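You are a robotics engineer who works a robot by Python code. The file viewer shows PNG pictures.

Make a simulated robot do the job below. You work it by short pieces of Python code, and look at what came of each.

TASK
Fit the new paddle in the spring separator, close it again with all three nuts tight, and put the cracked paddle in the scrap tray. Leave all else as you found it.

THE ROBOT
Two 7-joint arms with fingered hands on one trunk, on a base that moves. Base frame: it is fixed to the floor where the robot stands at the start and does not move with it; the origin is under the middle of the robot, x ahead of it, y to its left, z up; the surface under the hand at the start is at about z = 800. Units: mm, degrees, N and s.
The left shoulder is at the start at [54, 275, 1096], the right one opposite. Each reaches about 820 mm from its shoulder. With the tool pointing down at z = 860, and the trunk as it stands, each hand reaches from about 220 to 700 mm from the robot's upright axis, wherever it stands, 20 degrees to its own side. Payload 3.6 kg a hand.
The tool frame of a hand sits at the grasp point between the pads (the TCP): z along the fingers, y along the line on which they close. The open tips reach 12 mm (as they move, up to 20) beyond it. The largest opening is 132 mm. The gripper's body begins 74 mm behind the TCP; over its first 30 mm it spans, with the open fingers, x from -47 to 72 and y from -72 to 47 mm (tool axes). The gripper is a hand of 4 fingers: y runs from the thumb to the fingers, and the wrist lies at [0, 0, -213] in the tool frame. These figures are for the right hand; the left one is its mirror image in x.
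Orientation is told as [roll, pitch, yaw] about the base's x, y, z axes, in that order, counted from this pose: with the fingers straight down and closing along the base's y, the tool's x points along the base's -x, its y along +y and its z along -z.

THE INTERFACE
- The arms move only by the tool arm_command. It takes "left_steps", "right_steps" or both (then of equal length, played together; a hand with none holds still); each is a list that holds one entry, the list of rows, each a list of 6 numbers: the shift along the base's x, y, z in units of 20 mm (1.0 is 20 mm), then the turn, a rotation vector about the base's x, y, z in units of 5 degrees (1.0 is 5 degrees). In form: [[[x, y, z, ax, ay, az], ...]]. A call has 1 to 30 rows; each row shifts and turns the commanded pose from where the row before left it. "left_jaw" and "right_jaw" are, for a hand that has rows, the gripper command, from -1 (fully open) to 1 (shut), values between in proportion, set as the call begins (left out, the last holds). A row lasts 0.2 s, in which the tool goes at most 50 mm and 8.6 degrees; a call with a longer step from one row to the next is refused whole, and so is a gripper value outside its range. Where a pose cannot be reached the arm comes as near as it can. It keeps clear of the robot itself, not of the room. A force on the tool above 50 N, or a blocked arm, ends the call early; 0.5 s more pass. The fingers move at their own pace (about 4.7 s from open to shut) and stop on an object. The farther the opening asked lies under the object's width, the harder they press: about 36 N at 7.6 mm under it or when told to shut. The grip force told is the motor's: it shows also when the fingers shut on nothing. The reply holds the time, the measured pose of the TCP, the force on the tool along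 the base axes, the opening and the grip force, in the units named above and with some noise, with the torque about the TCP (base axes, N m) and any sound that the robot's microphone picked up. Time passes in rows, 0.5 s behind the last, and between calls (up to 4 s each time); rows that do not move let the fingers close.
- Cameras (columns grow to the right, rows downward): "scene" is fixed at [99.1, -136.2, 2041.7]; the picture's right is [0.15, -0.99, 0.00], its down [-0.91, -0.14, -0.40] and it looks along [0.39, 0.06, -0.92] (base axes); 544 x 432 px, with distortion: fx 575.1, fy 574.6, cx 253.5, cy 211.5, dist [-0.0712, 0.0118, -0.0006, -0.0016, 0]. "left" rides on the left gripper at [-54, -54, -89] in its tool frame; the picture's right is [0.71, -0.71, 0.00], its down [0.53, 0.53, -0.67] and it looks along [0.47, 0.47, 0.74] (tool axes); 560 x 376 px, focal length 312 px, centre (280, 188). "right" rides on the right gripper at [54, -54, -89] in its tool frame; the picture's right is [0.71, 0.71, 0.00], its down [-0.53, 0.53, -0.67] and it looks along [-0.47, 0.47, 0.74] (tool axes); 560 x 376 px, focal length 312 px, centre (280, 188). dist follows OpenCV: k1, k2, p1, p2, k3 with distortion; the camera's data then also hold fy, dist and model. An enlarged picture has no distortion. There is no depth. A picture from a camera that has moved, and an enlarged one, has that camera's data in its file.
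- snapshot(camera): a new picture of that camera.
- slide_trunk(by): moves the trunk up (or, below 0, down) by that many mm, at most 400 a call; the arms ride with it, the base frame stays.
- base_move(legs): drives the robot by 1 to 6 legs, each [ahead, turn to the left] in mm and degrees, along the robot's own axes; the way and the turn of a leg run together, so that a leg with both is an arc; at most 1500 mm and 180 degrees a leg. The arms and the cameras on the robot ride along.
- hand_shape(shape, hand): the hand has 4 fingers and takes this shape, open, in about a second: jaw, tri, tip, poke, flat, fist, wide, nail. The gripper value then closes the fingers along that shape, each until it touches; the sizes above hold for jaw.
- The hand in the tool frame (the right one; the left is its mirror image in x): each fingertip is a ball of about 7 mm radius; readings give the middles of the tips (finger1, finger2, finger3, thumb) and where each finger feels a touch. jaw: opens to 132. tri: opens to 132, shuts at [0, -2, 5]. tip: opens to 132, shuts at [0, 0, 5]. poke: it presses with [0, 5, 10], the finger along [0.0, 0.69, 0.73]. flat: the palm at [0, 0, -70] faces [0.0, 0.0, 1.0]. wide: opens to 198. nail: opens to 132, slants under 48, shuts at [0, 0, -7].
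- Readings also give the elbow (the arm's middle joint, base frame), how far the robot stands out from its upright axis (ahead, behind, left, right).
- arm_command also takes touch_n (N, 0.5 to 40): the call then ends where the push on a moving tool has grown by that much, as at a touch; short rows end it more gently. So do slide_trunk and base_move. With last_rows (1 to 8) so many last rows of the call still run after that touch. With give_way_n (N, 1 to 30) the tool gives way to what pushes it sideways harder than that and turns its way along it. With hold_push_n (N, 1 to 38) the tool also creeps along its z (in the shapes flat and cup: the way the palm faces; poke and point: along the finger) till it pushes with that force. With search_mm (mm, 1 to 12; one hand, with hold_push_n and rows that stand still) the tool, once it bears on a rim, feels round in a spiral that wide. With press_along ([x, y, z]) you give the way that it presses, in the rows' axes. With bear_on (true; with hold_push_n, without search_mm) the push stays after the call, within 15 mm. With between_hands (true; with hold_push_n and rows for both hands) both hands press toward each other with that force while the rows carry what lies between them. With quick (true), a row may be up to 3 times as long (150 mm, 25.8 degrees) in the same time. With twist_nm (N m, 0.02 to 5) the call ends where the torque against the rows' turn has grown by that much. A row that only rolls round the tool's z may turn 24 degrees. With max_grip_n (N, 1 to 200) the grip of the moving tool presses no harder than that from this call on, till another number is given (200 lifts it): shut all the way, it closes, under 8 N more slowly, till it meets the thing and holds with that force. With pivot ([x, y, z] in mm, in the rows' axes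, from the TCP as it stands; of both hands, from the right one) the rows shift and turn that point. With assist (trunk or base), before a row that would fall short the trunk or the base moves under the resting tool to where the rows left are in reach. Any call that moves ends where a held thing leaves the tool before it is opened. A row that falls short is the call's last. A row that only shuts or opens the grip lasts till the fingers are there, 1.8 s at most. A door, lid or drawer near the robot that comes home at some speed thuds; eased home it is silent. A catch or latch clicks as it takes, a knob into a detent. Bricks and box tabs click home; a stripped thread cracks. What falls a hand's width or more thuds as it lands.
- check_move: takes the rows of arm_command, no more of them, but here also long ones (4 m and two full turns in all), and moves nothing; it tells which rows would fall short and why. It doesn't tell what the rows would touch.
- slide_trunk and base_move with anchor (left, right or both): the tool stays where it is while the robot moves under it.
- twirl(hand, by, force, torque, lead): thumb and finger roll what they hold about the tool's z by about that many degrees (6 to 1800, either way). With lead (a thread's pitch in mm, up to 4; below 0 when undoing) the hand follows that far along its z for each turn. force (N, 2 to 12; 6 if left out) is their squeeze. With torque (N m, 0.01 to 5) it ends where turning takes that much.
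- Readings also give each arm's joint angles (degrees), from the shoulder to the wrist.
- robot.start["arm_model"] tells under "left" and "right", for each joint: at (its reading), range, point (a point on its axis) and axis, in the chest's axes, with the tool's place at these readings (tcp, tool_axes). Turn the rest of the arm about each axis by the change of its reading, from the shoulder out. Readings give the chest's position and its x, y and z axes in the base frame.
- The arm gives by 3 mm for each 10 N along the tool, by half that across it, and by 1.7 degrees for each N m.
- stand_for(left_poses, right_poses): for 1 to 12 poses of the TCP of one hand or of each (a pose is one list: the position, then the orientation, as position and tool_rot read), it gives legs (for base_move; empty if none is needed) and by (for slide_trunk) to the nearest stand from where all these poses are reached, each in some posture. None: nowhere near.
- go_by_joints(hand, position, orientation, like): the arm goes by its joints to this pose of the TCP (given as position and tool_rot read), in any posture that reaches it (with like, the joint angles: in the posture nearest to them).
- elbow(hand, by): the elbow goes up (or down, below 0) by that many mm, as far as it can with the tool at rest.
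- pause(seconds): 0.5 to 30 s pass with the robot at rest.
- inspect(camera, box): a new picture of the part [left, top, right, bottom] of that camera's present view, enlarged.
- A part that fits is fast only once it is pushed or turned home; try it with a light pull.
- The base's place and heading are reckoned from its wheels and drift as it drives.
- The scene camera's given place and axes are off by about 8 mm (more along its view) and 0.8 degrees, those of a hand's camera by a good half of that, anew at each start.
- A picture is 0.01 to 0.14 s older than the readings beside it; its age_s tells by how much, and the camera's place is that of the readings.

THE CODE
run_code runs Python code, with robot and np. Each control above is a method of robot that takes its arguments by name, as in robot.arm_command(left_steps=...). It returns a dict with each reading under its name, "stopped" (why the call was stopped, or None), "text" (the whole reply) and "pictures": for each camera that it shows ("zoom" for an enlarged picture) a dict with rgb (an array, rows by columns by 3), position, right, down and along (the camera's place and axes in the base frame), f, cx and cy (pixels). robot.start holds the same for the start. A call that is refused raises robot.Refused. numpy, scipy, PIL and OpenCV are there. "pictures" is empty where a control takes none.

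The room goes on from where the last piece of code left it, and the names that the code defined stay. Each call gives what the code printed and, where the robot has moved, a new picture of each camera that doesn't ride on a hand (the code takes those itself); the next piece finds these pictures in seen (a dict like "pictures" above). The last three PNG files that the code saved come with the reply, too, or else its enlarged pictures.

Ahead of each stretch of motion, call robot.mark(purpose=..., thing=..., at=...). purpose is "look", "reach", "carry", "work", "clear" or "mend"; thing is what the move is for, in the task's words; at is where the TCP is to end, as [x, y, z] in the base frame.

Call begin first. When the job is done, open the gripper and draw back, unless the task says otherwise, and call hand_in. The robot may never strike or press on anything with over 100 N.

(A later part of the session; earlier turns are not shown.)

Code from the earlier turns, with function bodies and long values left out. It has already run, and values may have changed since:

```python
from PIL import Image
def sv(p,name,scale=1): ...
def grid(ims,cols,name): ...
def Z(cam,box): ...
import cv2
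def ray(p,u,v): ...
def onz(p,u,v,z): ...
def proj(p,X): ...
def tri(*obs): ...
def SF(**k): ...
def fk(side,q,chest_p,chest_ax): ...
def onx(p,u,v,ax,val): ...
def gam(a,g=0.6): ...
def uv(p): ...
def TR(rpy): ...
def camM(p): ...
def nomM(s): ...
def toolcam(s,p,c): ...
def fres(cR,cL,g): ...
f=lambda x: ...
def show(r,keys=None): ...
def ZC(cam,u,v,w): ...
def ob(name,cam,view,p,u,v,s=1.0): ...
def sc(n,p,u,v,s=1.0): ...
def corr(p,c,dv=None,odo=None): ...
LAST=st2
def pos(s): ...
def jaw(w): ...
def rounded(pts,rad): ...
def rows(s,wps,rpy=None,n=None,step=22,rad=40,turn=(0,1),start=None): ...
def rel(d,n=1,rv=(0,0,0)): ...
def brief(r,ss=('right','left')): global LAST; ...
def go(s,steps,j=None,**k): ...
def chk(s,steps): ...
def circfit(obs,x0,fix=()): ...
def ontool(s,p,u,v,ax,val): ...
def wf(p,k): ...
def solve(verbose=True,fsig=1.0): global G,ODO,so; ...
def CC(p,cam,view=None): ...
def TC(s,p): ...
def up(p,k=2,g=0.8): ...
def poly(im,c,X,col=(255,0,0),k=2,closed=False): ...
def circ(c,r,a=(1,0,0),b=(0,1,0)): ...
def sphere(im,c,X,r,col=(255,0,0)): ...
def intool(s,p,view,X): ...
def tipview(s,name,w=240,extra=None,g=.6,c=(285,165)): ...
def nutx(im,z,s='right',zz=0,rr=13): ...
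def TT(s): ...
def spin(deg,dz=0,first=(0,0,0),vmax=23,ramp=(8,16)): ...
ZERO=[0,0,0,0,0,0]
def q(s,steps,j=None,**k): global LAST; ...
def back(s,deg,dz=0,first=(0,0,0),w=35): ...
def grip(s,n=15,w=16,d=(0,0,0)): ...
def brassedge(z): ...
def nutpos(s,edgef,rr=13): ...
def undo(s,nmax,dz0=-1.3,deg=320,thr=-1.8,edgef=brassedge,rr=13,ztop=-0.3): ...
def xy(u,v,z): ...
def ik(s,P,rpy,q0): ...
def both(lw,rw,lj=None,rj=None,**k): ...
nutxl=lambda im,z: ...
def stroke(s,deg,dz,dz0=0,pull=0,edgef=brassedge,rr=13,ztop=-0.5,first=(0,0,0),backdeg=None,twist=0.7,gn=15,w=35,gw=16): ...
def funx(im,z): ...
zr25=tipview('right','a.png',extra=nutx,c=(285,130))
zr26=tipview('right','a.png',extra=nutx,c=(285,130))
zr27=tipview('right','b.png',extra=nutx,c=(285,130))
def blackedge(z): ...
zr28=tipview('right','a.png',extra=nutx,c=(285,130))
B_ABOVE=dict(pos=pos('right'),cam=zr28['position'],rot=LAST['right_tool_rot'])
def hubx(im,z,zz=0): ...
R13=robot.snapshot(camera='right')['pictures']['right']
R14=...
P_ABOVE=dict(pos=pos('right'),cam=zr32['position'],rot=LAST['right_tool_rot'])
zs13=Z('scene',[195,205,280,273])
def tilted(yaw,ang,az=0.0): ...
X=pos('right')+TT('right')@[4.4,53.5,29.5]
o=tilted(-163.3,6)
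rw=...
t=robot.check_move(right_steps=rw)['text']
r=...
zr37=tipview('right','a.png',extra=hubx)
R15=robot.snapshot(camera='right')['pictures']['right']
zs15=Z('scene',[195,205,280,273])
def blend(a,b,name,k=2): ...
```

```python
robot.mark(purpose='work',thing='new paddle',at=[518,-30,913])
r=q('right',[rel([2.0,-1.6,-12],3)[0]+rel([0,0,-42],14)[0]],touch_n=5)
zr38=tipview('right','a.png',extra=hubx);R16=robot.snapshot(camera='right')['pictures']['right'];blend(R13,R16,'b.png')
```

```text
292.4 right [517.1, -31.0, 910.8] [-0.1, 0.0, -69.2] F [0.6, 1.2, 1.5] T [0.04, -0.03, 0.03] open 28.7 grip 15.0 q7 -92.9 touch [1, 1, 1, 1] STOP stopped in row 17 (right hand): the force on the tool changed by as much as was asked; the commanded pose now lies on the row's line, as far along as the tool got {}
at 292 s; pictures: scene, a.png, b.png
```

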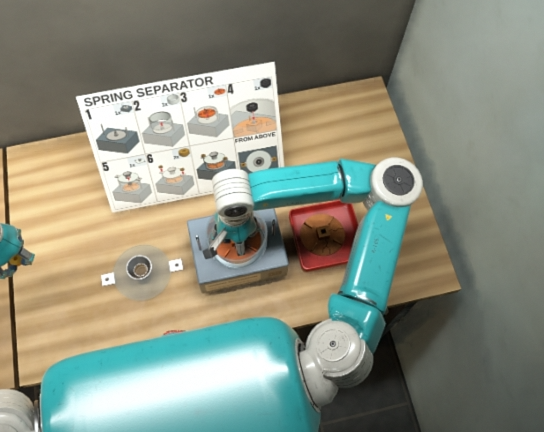

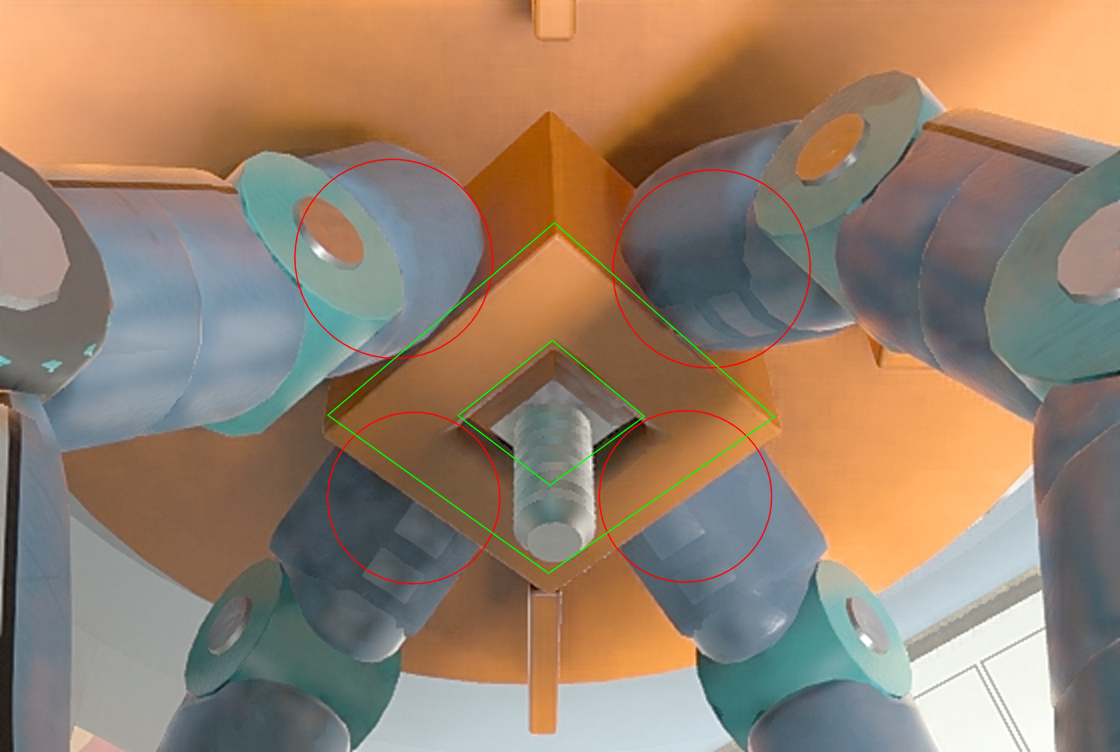

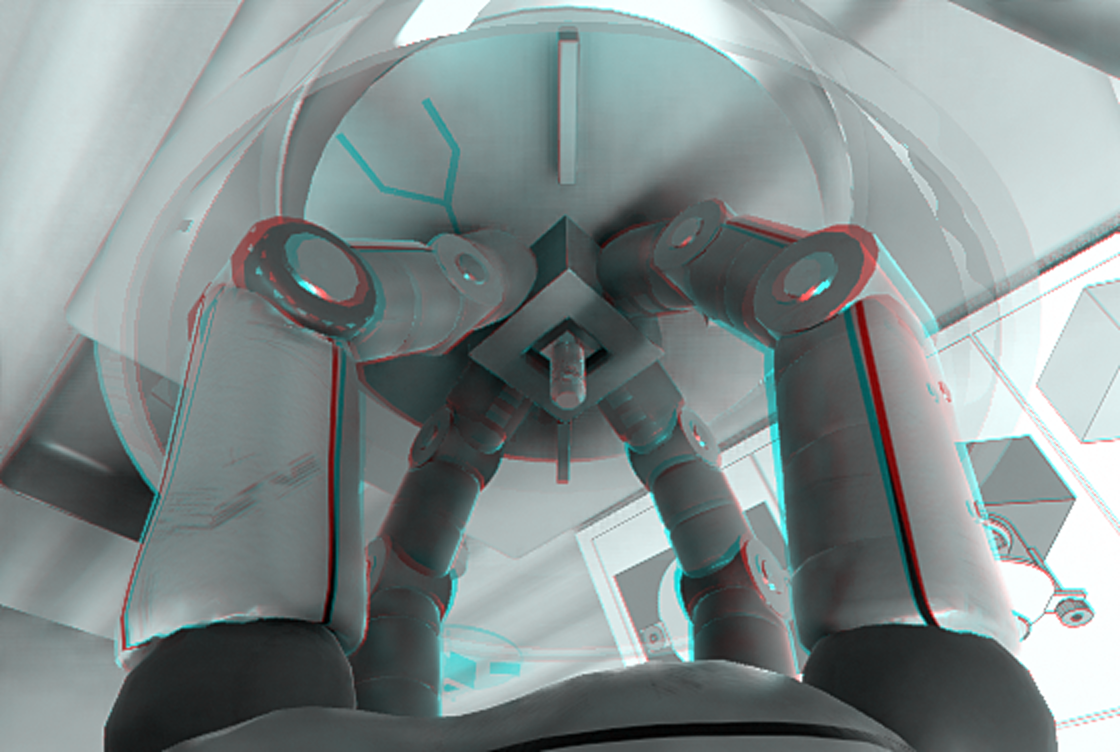

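```python
robot.mark(purpose='clear',thing='new paddle',at=[517,-31,960])
r=q('right',[[ZERO]],jaw(35))
r=q('right',rel([0,0,45],3))
zr39=tipview('right','b.png',c=(285,130))
robot.mark(purpose='reach',thing='black nut of the paddle',at=[732,-247,814])
rw=rows('right',[pos('right')+[0,0,50],xy(500,-330,1006),[732.4,-247,930],[732.4,-247,842]],[0,0,-61.7],rad=50,turn=(0.03,0.85));t=robot.check_move(right_steps=rw)['text'];print(t)
if 'short' not in t:r=go('right',rw)
zr40=tipview('right','a.png',extra=lambda im,z:nutx(im,z,'right',27.5),c=(285,130))
```

```text
293.3 right [517.1, -31.2, 911.1] [-0.1, -0.1, -69.2] F [-0.13, 1.18, 0.8] T [0.0, 0.0, -0.01] open 33.1 grip 0.1 q7 -92.9 touch []   {}
294.4 right [517.7, -32.3, 958.6] [-0.1, -0.1, -69.2] F [-0.7, 0.8, -0.8] T [0.03, 0.01, 0.02] open 35.3 grip 0.1 q7 -93.0 touch []   {}
every row is in reach
right fingertips at the last pose, as now bent (base frame): [[722.0, -226.0, 836.0], [753.0, -235.0, 835.0], [744.0, -266.0, 835.0], [712.0, -257.0, 836.0]]
t 298.9 stopped None chest [136.3, -2.6, 1072.1]
  right [733.1, -247.7, 840.1] [-0.4, 0.1, -62.0] F [-0.1, 0.0, -0.3] T [-0.05, -0.01, 0.02] open 34.7 grip 0.0 
   tips [[24.3, -0.1, 5.5], [0.0, 23.8, 5.4], [-23.5, -0.1, 5.0], [0.7, -23.8, 5.8]] q [61.6, 76.6, -58.5, 90.9, -90.1, 85.6, -159.9] elbow uv [ 322.18 -598.74]
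  * left_touch [[-12.2, 0.0, 3.8], [-0.4, 13.4, 4.4], [14.7, -0.4, 4.0], [0.0, -13.0, 3.9]]
  * right joints allow a turn about the tool's z of [330.0, -10.0]
at 299 s; pictures: scene, b.png, a.png
```

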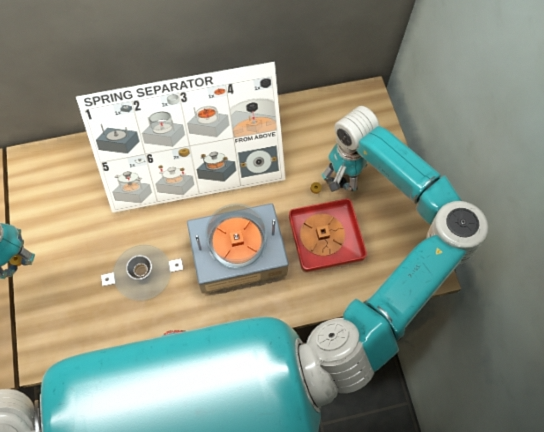

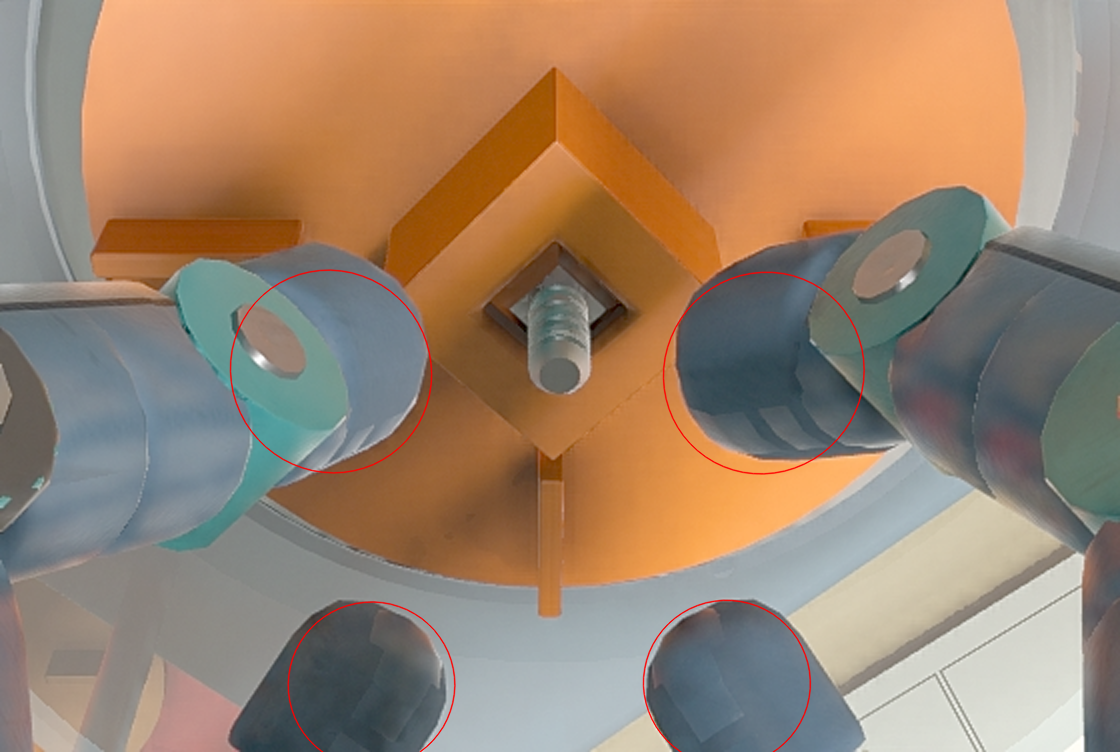

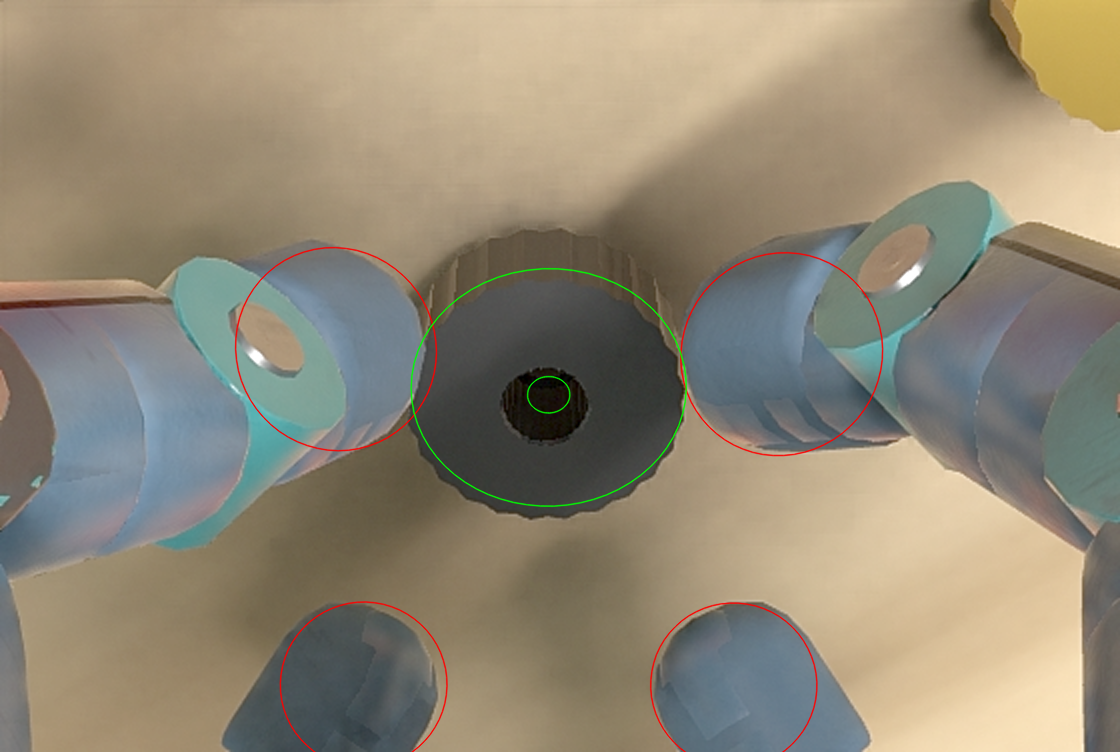

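```python
r=q('right',rows('right',[pos('right')+TT('right')@[-0.2,-0.2,25.7]],[0,0,-62],n=4),touch_n=3)
r=q('right',[[ZERO,ZERO]],jaw(16),max_grip_n=15);print(nutpos('right',blackedge),r['right_fingertips'])
if all(t is not None for t in r.get('right_touch',[None])):
    robot.mark(purpose='carry',thing='black nut of the paddle',at=[517,-30,934])
    rw=rows('right',[pos('right')+[0,0,115],xy(505,-335,1006),[517.6,-30.3,1006],[517.6,-30.3,963.5]],[0,0,-7.1],rad=50,turn=(0.15,0.9));t=robot.check_move(right_steps=rw)['text'];print(t)
    if 'short' not in t:r=go('right',rw)
zr41=tipview('right','a.png',extra=lambda im,z:(nutx(im,z,'right',0),poly(im,TC('right',z),circ([0,0,pos('right')[2]-926.8],2),(0,255,255))),c=(285,130));blend(zr28,zr41,'b.png');print(zr41['position'],B_ABOVE)
```

```text
300.4 right [731.9, -246.7, 814.2] [0.1, 0.0, -61.5] F [0.2, 0.5, 0.7] T [-0.01, -0.02, -0.02] open 34.7 grip 0.0 q7 -160.1 touch []   {}
302.1 right [731.8, -246.6, 814.3] [0.1, 0.1, -61.5] F [0.08, 0.0, 0.15] T [-0.01, 0.01, 0.03] open 23.3 grip 15.2 q7 -160.1 touch [1, 1, 1, 1]   {}
(array([-0.53, -0.52, -0.41]), np.int32(324)) [[17.3, -0.4, 4.4], [-0.2, 16.0, 5.1], [-17.0, -0.6, 4.5], [-0.8, -16.4, 4.5]]
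every row is in reach
right fingertips at the last pose, as now bent (base frame): [[501.0, -28.0, 959.0], [520.0, -14.0, 959.0], [535.0, -32.0, 959.0], [516.0, -47.0, 960.0]]
t 306.8 stopped None chest [136.0, -3.1, 1074.0]
  right [519.0, -30.2, 966.5] [0.2, 0.2, -7.4] F [-0.1, 0.5, 0.3] T [0.0, -0.02, -0.01] open 23.3 grip 14.8 
   tips [[17.3, -0.4, 4.4], [-0.2, 16.0, 5.1], [-17.0, -0.6, 4.5], [-0.8, -16.4, 4.5]] q [85.5, 54.6, -56.0, 122.5, -78.1, 100.5, -154.7] elbow uv [ 427.91 -498.95]
  * left_touch [[-12.1, 0.3, 4.0], [-0.2, 12.7, 4.1], [13.8, 0.2, 4.6], [0.0, -13.3, 4.6]]
  * right_touch [[13.0, 0.1, 5.3], [-0.1, 12.9, 5.4], [-12.6, -0.2, 4.5], [-0.2, -12.5, 4.4]]
  * right joints allow a turn about the tool's z of [330.0, -20.0]
[ 458.2  -77.1 1054.7] {'pos': array([517.8, -29.6, 963.8]), 'cam': array([ 456.7,  -76.4, 1053.6]), 'rot': [-0.2, 0.1, -7.1]}
at 307 s; pictures: scene, a.png, b.png
```

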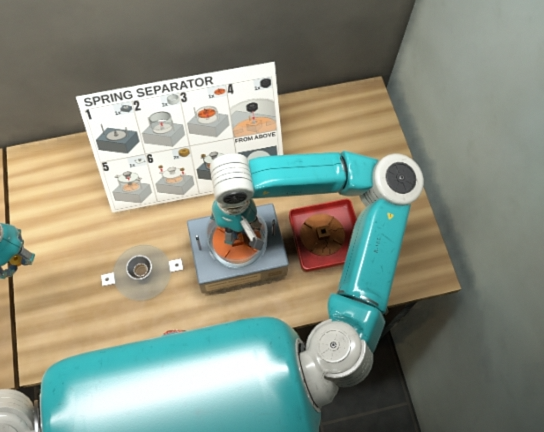

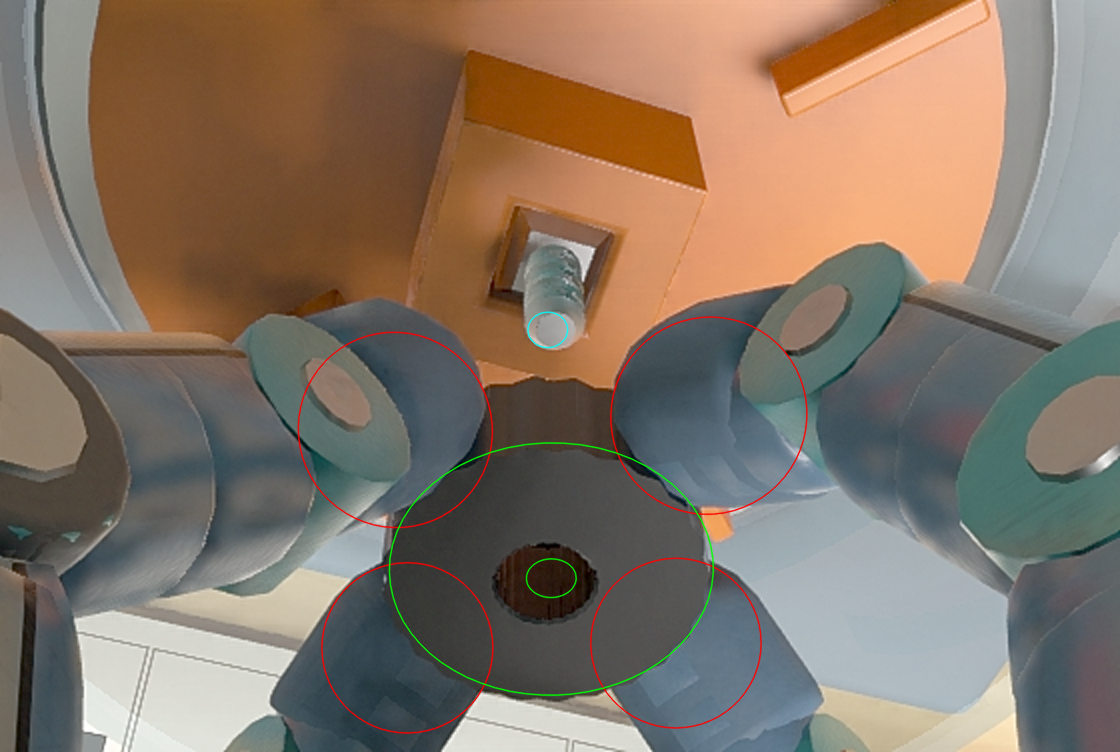

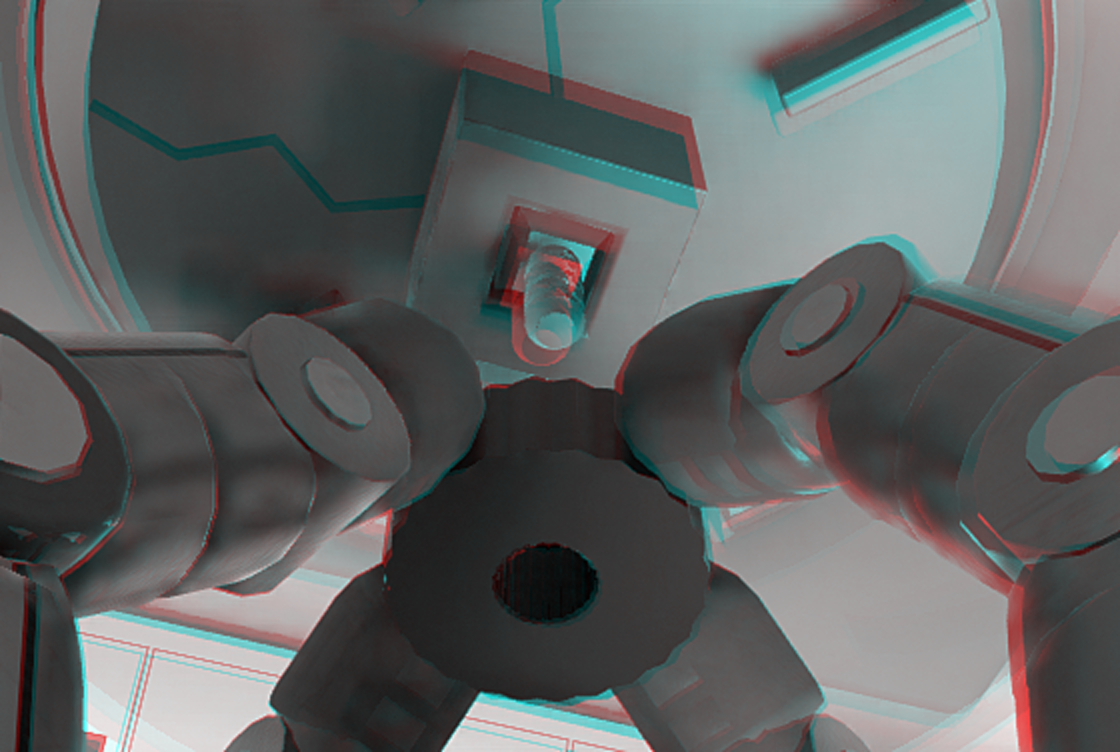

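```python
d=TT('right')@[0.65,0.65,18]
r=q('right',[rel(d,4,[-0.2,-0.2,5])[0]+rel([0,0,-20],10)[0]],touch_n=3)
zr42=tipview('right','a.png',extra=nutx,c=(285,130));print(nutpos('right',blackedge))
```

```text
309.7 right [518.5, -29.9, 933.0] [-0.4, -0.2, -2.4] F [0.1, -0.8, 1.2] T [0.02, 0.0, 0.02] open 23.7 grip 15.0 q7 -158.8 touch [1, 1, 1, 1] STOP stopped in row 12 (right hand): the force on the tool changed by as much as was asked; the commanded pose now lies on the row's line, as far along as the tool got {}
(array([-0.47, -0.47,  0.09]), np.int32(326))
at 310 s; pictures: scene, a.png
```

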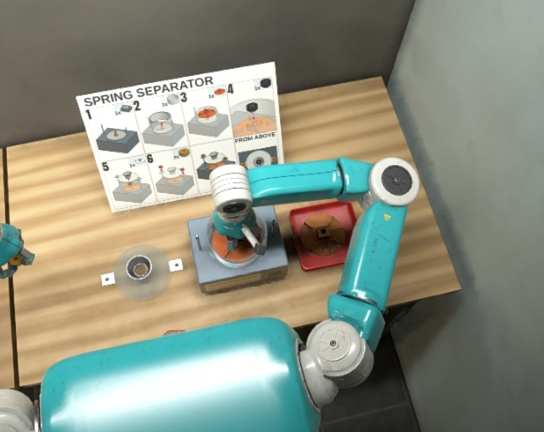

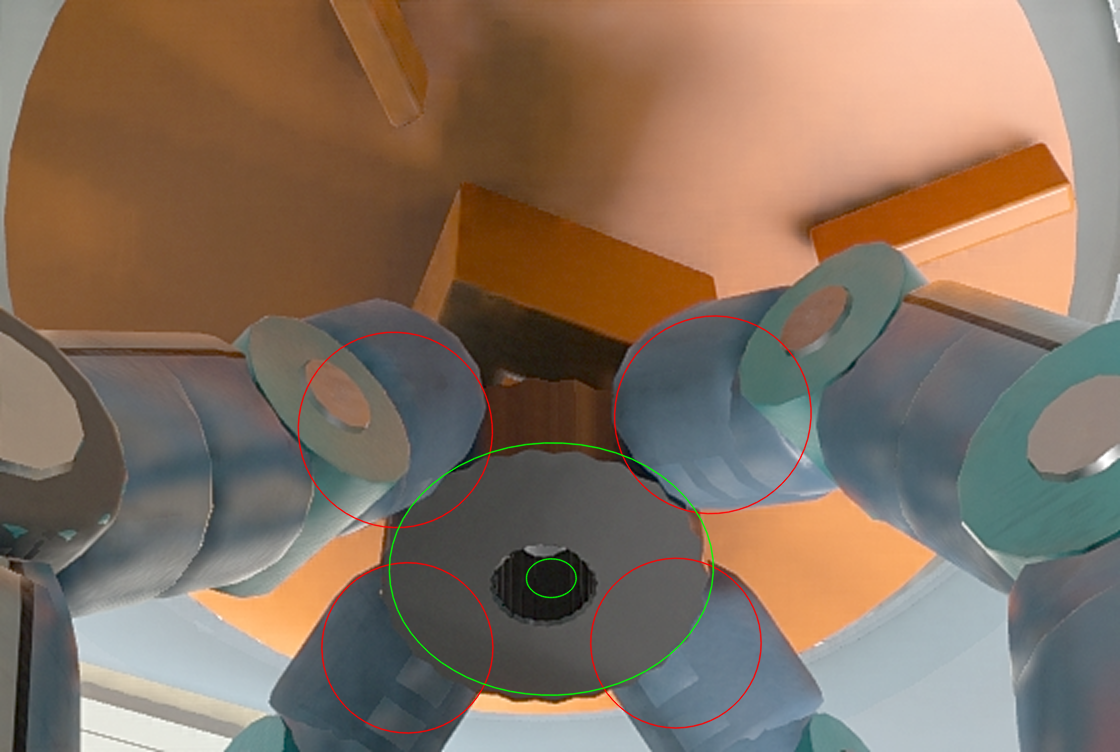

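```python
robot.mark(purpose='work',thing='black nut of the paddle',at=[518,-30,929])
rw=spin(-320,-0.9,first=(0,0,-0.6))
r=q('right',[rw[0]+[ZERO,ZERO]],twist_nm=0.25)
def holeview(s): return ZC(s,283,176,70)
h1=holeview('right');z=tipview('right','a.png',extra=nutx,c=(285,130));print(nutpos('right',blackedge))
```

```text
313.8 right [517.1, -30.0, 931.7] [-0.1, 0.0, 37.3] F [-0.33, -3.94, 3.82] T [0.0, -0.03, 0.06] open 23.9 grip 15.0 q7 159.1 touch [1, 1, 1, 1]   {}
(array([-0.08, -0.08, -0.41]), np.int32(324))
at 314 s; pictures: scene, a.png
```

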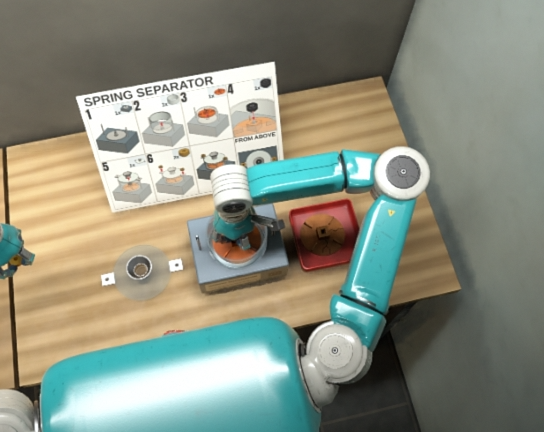

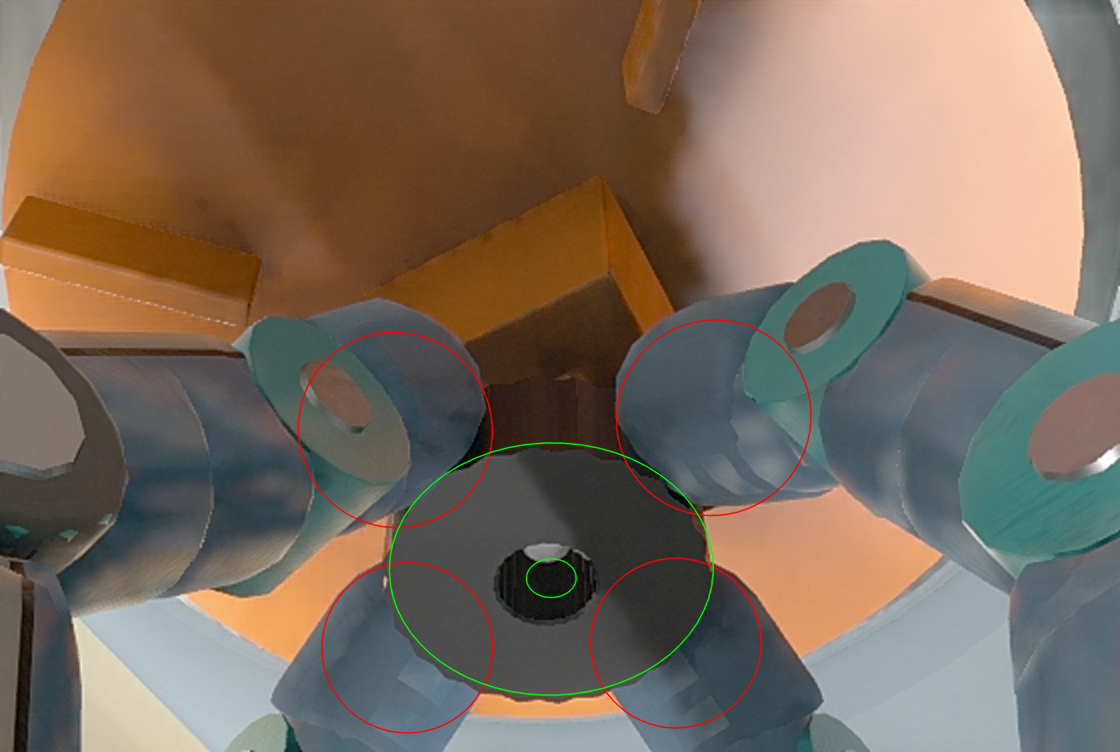

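```python
for i in range(3):
    r=stroke('right',-320,-0.9,dz0=0.9 if i==0 else 0,edgef=None,first=(0,-0.5,0) if i==0 else (0,0,0),twist=0.25)
    if r is None:break
    print('   ',nutpos('right',blackedge))
z=tipview('right','a.png',extra=nutx,c=(285,130))
```

```text
319.2 right [517.1, -28.2, 931.5] [-0.3, -0.1, -2.2] F [-0.1, 0.3, -0.3] T [-0.03, 0.01, 0.0] open 34.6 grip 0.1 q7 -159.1 touch []   {}
320.7 right [517.1, -28.3, 931.2] [-0.4, -0.1, -2.4] F [0.26, -0.28, 0.17] T [-0.06, 0.0, 0.05] open 23.0 grip 11.0 q7 -158.9 touch [1, 1, 1, 1]   {}
324.4 right [518.2, -30.8, 931.6] [-0.2, -0.3, 37.5] F [-2.5, -0.4, 0.6] T [0.0, -0.03, 0.05] open 23.3 grip 15.0 q7 159.4 touch [1, 1, 1, 1]   {}
    (array([ 0.32,  0.31, -0.91]), np.int32(338))
329.1 right [517.6, -28.0, 930.7] [-0.2, 0.0, -2.5] F [-0.3, 0.4, -0.1] T [-0.04, 0.02, -0.02] open 34.9 grip 0.0 q7 -159.1 touch []   {}
330.4 right [517.3, -29.8, 930.9] [-0.2, 0.0, -2.5] F [-0.57, -0.11, 0.0] T [0.02, 0.02, 0.02] open 24.2 grip 10.5 q7 -159.0 touch [1, 1, 1, 1]   {}
334.1 right [517.7, -30.4, 928.7] [0.0, 0.1, 37.5] F [-1.8, -1.7, -0.4] T [-0.02, 0.01, 0.04] open 23.2 grip 14.8 q7 159.0 touch [1, 1, 1, 1]   {}
    (array([-0.2 , -0.19, -1.64]), np.int32(320))
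338.8 right [517.5, -30.4, 930.4] [-0.1, 0.0, -2.3] F [0.0, -0.4, 0.5] T [0.02, -0.02, 0.01] open 34.7 grip 0.0 q7 -159.3 touch []   {}
340.1 right [517.2, -30.2, 929.9] [-0.1, 0.0, -2.6] F [0.25, -0.3, -0.05] T [-0.02, 0.01, 0.03] open 24.0 grip 10.8 q7 -159.1 touch [1, 1, 1, 1]   {}
343.8 right [517.5, -29.3, 928.5] [-0.1, -0.3, 37.5] F [1.5, 2.3, 0.2] T [-0.01, 0.05, 0.03] open 24.2 grip 10.5 q7 159.3 touch [1, 1, 1, 1]   {}
    (array([-0.03, -0.03, -1.4 ]), np.int32(326))
at 344 s; pictures: scene, a.png
```

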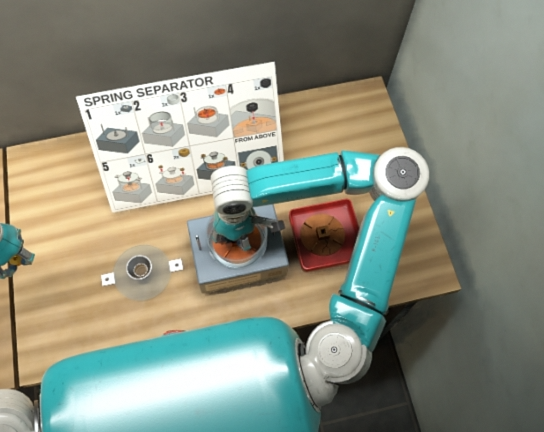

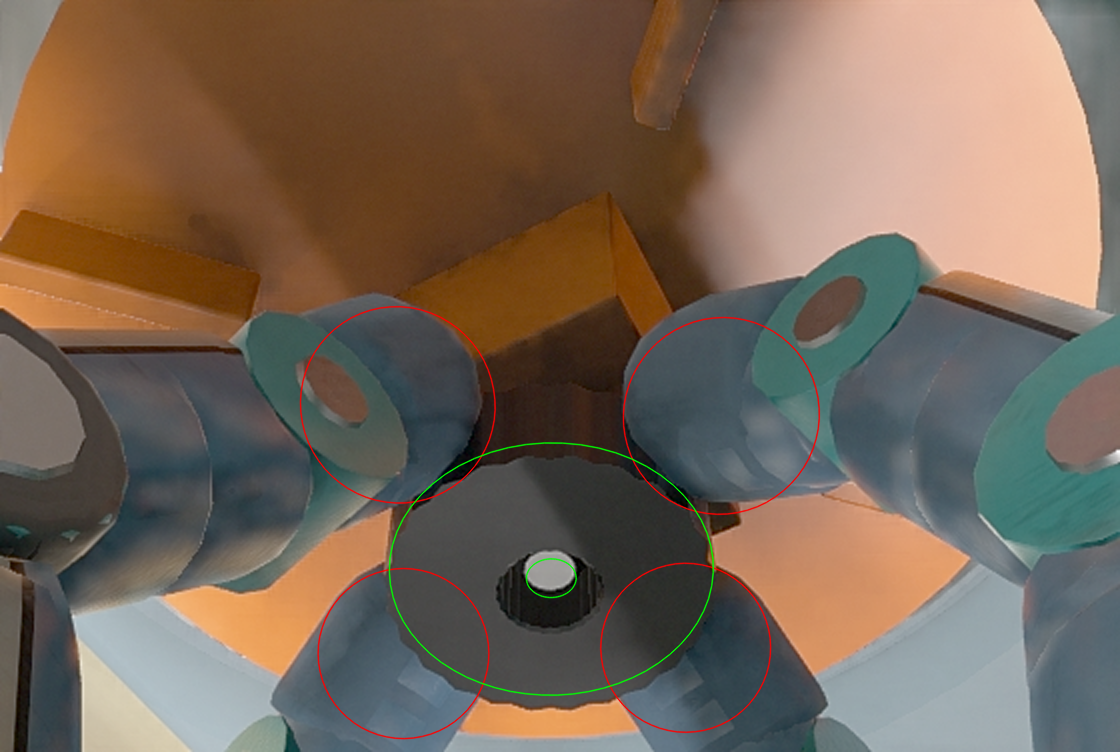

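```python
r=back('right',310,0.3)
r=grip('right',n=20,w=12)
ha=ZC('right',285,160,100)
r=q('right',rel([0,0,-0.7],26,[0,0,-286]),twist_nm=0.2)
print(robot.pause(seconds=0.5)['right_wrist_torque'])
hb=ZC('right',285,160,100);grid([gam(ha['rgb'],.5),gam(hb['rgb'],.5)],2,'b.png')
z=tipview('right','a.png',extra=nutx,c=(285,130));print(LAST['right_fingertips'])
```

```text
348.3 right [517.7, -29.0, 928.8] [-0.1, 0.0, -12.2] F [-0.6, -0.3, 0.2] T [-0.01, 0.02, -0.04] open 35.8 grip 0.0 q7 -149.4 touch []   {}
349.6 right [517.9, -29.0, 928.3] [-0.1, 0.0, -12.4] F [0.22, -0.59, 0.07] T [-0.01, -0.03, 0.01] open 24.5 grip 13.9 q7 -149.1 touch [1, 1, 1, 1]   {}
354.9 right [516.9, -29.1, 928.0] [0.0, -0.5, 133.3] F [-0.3, -0.6, -0.6] T [0.05, 0.02, 0.03] open 23.7 grip 20.1 q7 64.1 touch [1, 1, 1, 1] STOP stopped in row 20 (right hand): the torque grew by the amount asked; the commanded pose is now the measured one {}
[0.01, 0.05, 0.05]
[[16.4, -0.5, 4.1], [-0.1, 15.7, 4.5], [-16.4, -0.1, 4.2], [0.4, -16.3, 4.1]]
at 355 s; pictures: scene, b.png, a.png
```

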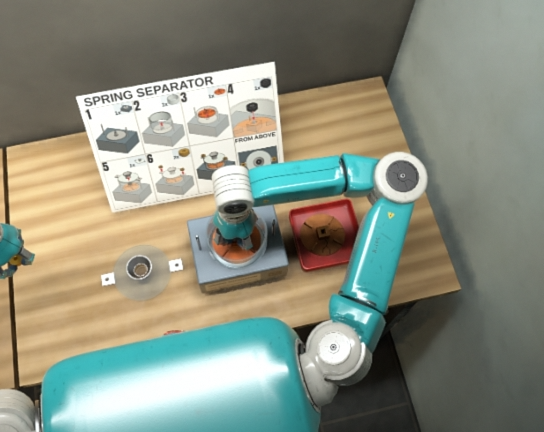

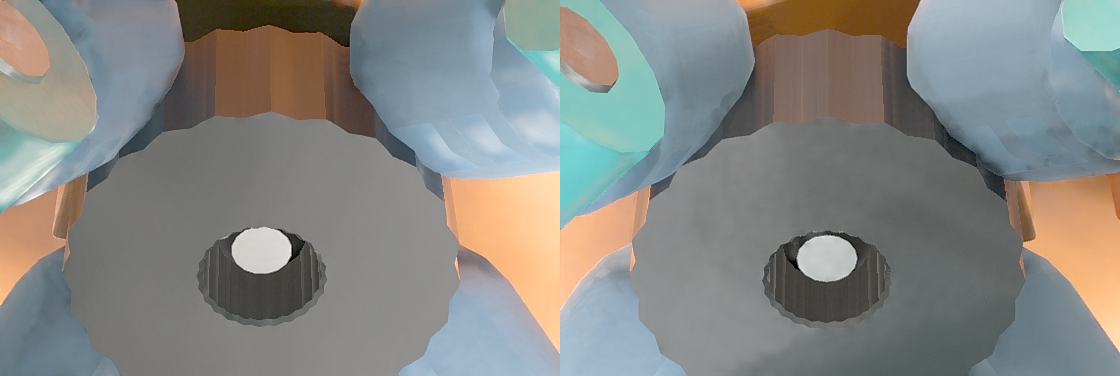

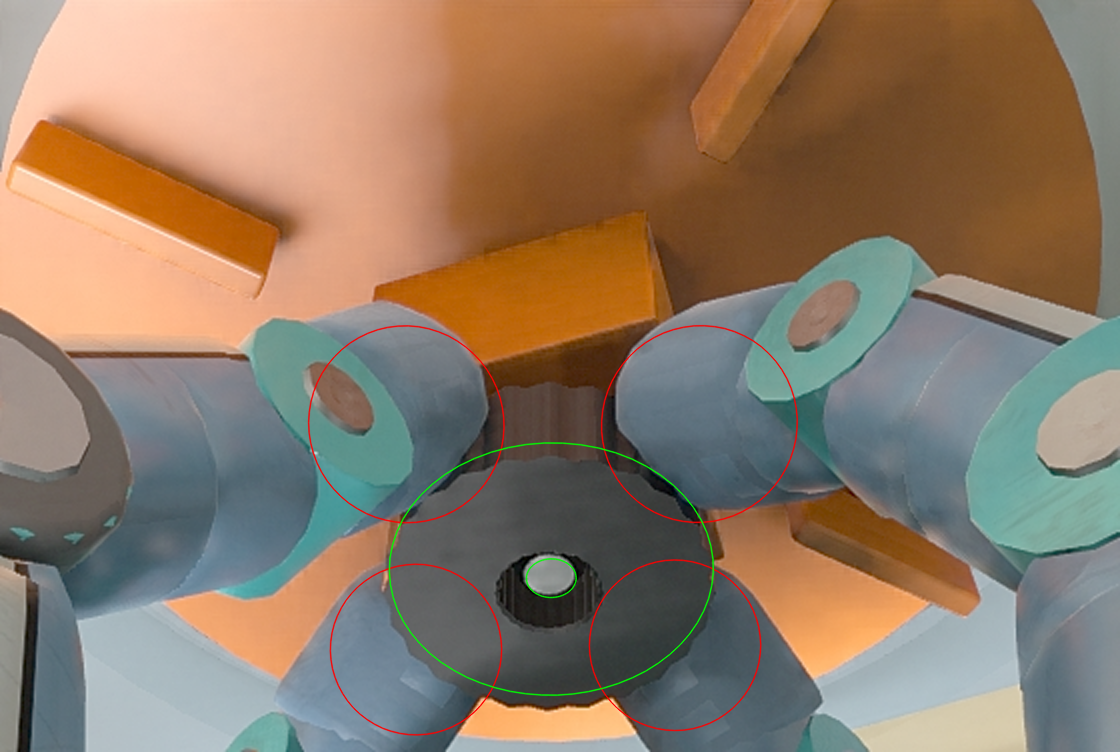

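```python
r=q('right',[rel([0,0,0],10,[0,0,-25])[0]],twist_nm=0.35)
hc=ZC('right',285,160,100);grid([gam(hb['rgb'],.5),gam(hc['rgb'],.5)],2,'b.png');print(r['text'][-400:]);print(r['right_fingertips'],r['right_touch'])
```

```text
359.1 right [516.9, -29.0, 927.8] [0.1, -0.4, 108.7] F [0.5, -1.2, 0.1] T [0.0, 0.0, 0.32] open 23.8 grip 19.4 q7 88.4 touch [1, 1, 1, 1]   {}
4, 57.6, -68.8, 124.8, -79.6, 89.6, 88.4]
right_elbow: [572.8, -314.4, 1138.4]
right joints allow a turn about the tool's z of: [80.0, -260.0]
trunk travel left (down, up): [-348.0, 328.0]
robot x, y, heading: [125.2, -5.8, 20.8]
stands out: [437.0, 257.0, 577.0, 507.0]
chest position: [136.9, -2.8, 1070.0]
chest axes: [[0.9338, 0.3519, -0.065], [-0.3526, 0.9358, 0.0001], [0.0609, 0.0228, 0.9979]]
[[16.4, -0.5, 4.1], [-0.1, 15.7, 4.5], [-15.7, 0.4, 5.3], [0.4, -16.3, 4.1]] [[13.2, -0.4, 4.5], [-1.0, 12.8, 3.9], [-13.1, 0.3, 4.9], [-0.3, -15.3, 3.8]]
at 359 s; pictures: scene, b.png
```

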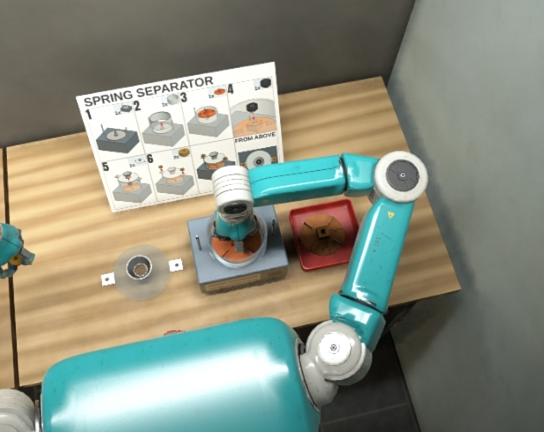

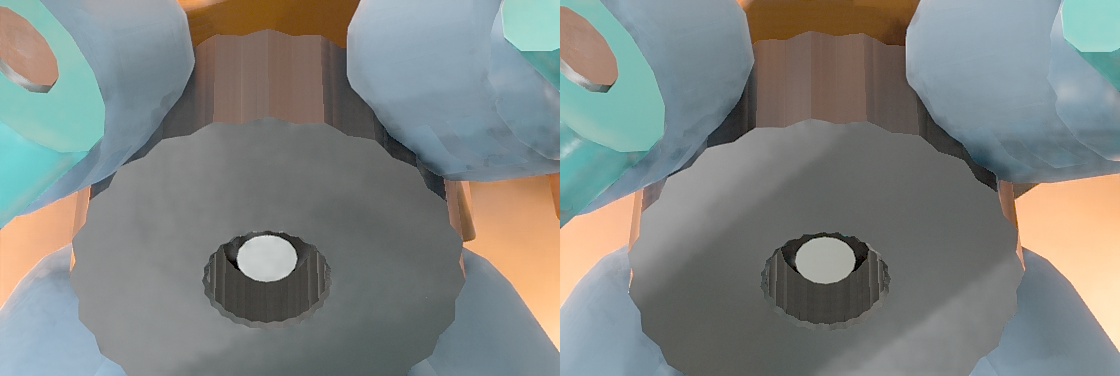

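```python
robot.mark(purpose='clear',thing='black nut of the paddle',at=[517,-29,960])
r=q('right',[[ZERO]],jaw(36))
zr43=tipview('right','a.png',extra=nutx,c=(285,130))
def crop(p,u,v,w=40,k=7,g=.5):
    a=gam(p['rgb'],g)[v-w:v+w,u-w:u+w];return cv2.resize(a,None,fx=k,fy=k,interpolation=cv2.INTER_CUBIC)
def tipc(p,u,v):
    g=np.asarray(p['rgb']).astype(float).mean(2)[v-25:v+25,u-25:u+25];G_=cv2.resize(g,None,fx=8,fy=8,interpolation=cv2.INTER_CUBIC)
    m=(G_>0.55*np.percentile(G_,97)).astype(np.uint8);n,lab,stt,cen=cv2.connectedComponentsWithStats(m);k=1+np.argmax(stt[1:,4]);return (cen[k]+.5)/8+[u-25,v-25],stt[k,4]/64
c0=tipc(zr25,276,281);c1=tipc(zr43,275,287);print(c0,c1)
grid([crop(zr25,*np.round(c0[0]).astype(int)),crop(zr43,*np.round(c1[0]).astype(int))],2,'b.png')
```

```text
360.6 right [516.7, -28.8, 928.5] [0.1, -0.5, 108.4] F [0.43, -0.05, -0.44] T [-0.01, 0.0, 0.01] open 36.7 grip 0.1 q7 88.9 touch []   {}
(array([276.31, 280.16]), np.float64(385.453125)) (array([274.17, 284.02]), np.float64(389.140625))
at 361 s; pictures: scene, a.png, b.png
```

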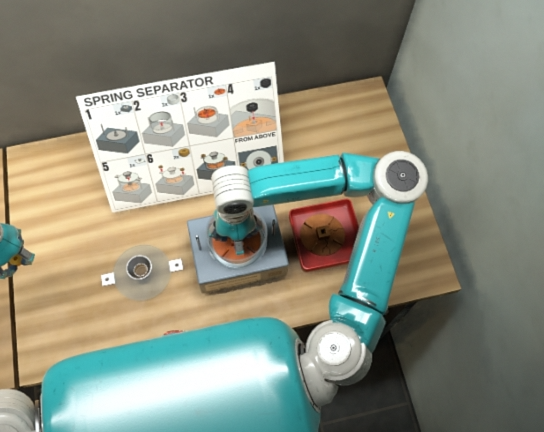

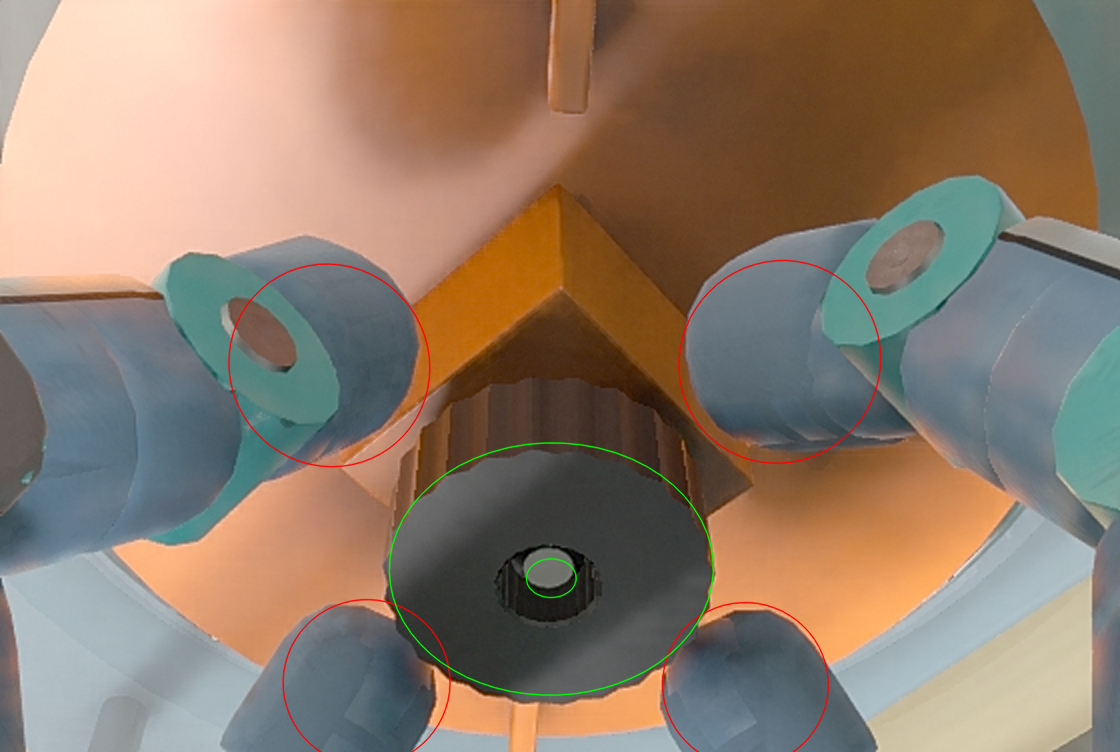

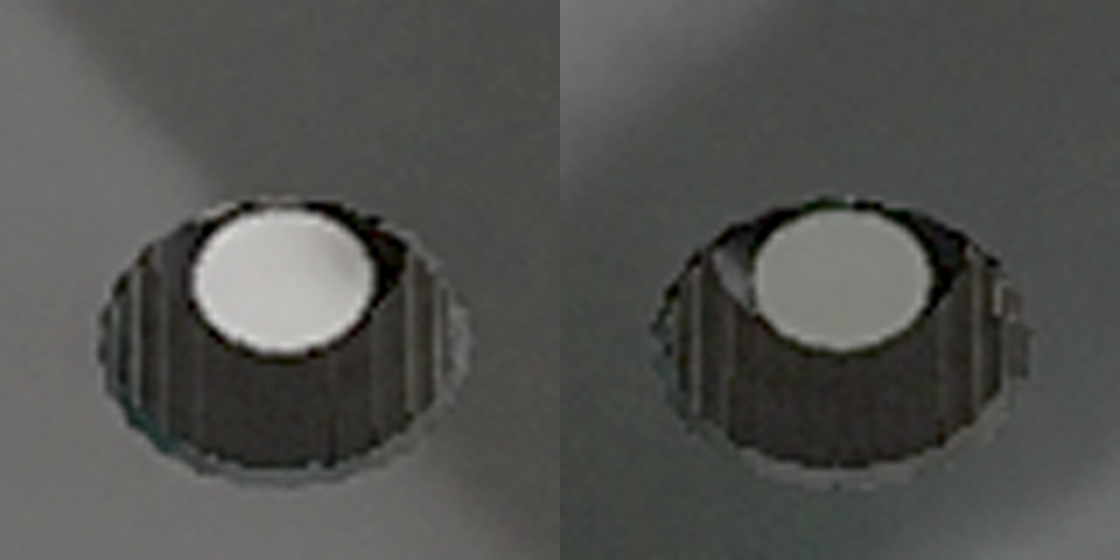

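```python
def unwrap(s,p,c,zz,rr=13.05,half=50):
    tc=TC(s,p);base=-45 if s=='right' else -135
    an=np.radians(base+np.linspace(-half,half,1001));zs=np.linspace(zz-3,zz+12,150)
    X=np.stack([c[0]+rr*np.cos(an)[None,:]+0*zs[:,None],c[1]+rr*np.sin(an)[None,:]+0*zs[:,None],zs[:,None]+0*an[None,:]],-1).reshape(-1,3)
    P=(proj(tc,X)-.5).reshape(150,1001,2).astype(np.float32)
    im=cv2.remap(gam(p['rgb'],.45),P[...,0],P[...,1],cv2.INTER_CUBIC)
    for k in range(0,1001,50):im[:6,k]=(255,0,0)
    im[:15,500]=(0,255,0);return im
ims=[]
for p,(u,v),zz in ((ha,(262,276),-1),(hb,(267,280),-1.4),(hc,(265,281),-1.4),(zr43,(274,293),-1),(zr25,(276.5,289),0),(zr26,(279.5,293),-1),(zr27,(278.5,295),-1.2)):
    c=onz(TC('right',p),u,v,zz);ims.append(unwrap('right',p,c,zz))
grid(ims,1,'a.png')
```

```text
at 361 s; pictures: a.png
```

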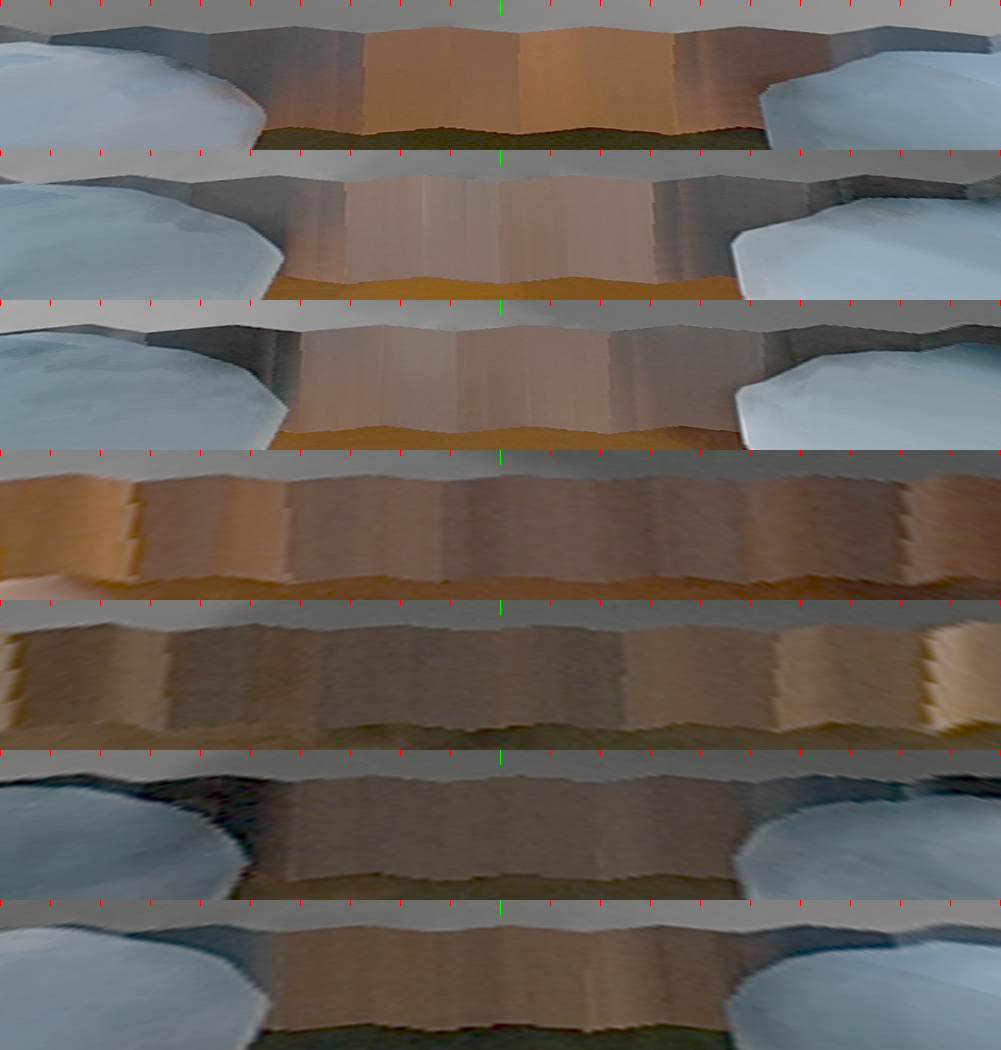

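```python
robot.mark(purpose='work',thing='black nut of the paddle',at=[517,-29,929])
r=q('right',[[ZERO,ZERO]],jaw(12),max_grip_n=20)
hd=ZC('right',285,160,100)
r=q('right',[rel([0,0,0],3,[0,0,-12])[0]],twist_nm=0.55)
he=ZC('right',285,160,100)
def holec(p,dark=True):
    g=cv2.GaussianBlur(np.asarray(p['rgb']).astype(np.float32).mean(2),(0,0),1.5);row=g[285:295].mean(0);return row
grid([gam(hd['rgb'],.5),gam(he['rgb'],.5)],2,'b.png')
grid([unwrap('right',p,onz(TC('right',p),265,281,-1.4),-1.4) for p in (hd,he)],1,'a.png')
```

```text
362.6 right [516.6, -30.4, 927.0] [0.1, -0.5, 108.5] F [1.02, 0.21, 0.09] T [0.0, -0.03, 0.1] open 26.4 grip 20.3 q7 88.7 touch [1, 1, 1, 1]   {}
363.7 right [516.6, -30.4, 927.1] [0.0, -0.2, 96.9] F [0.6, -0.6, -0.5] T [0.01, 0.01, 0.35] open 26.3 grip 20.1 q7 100.5 touch [1, 1, 1, 1]   {}
at 364 s; pictures: scene, b.png, a.png
```

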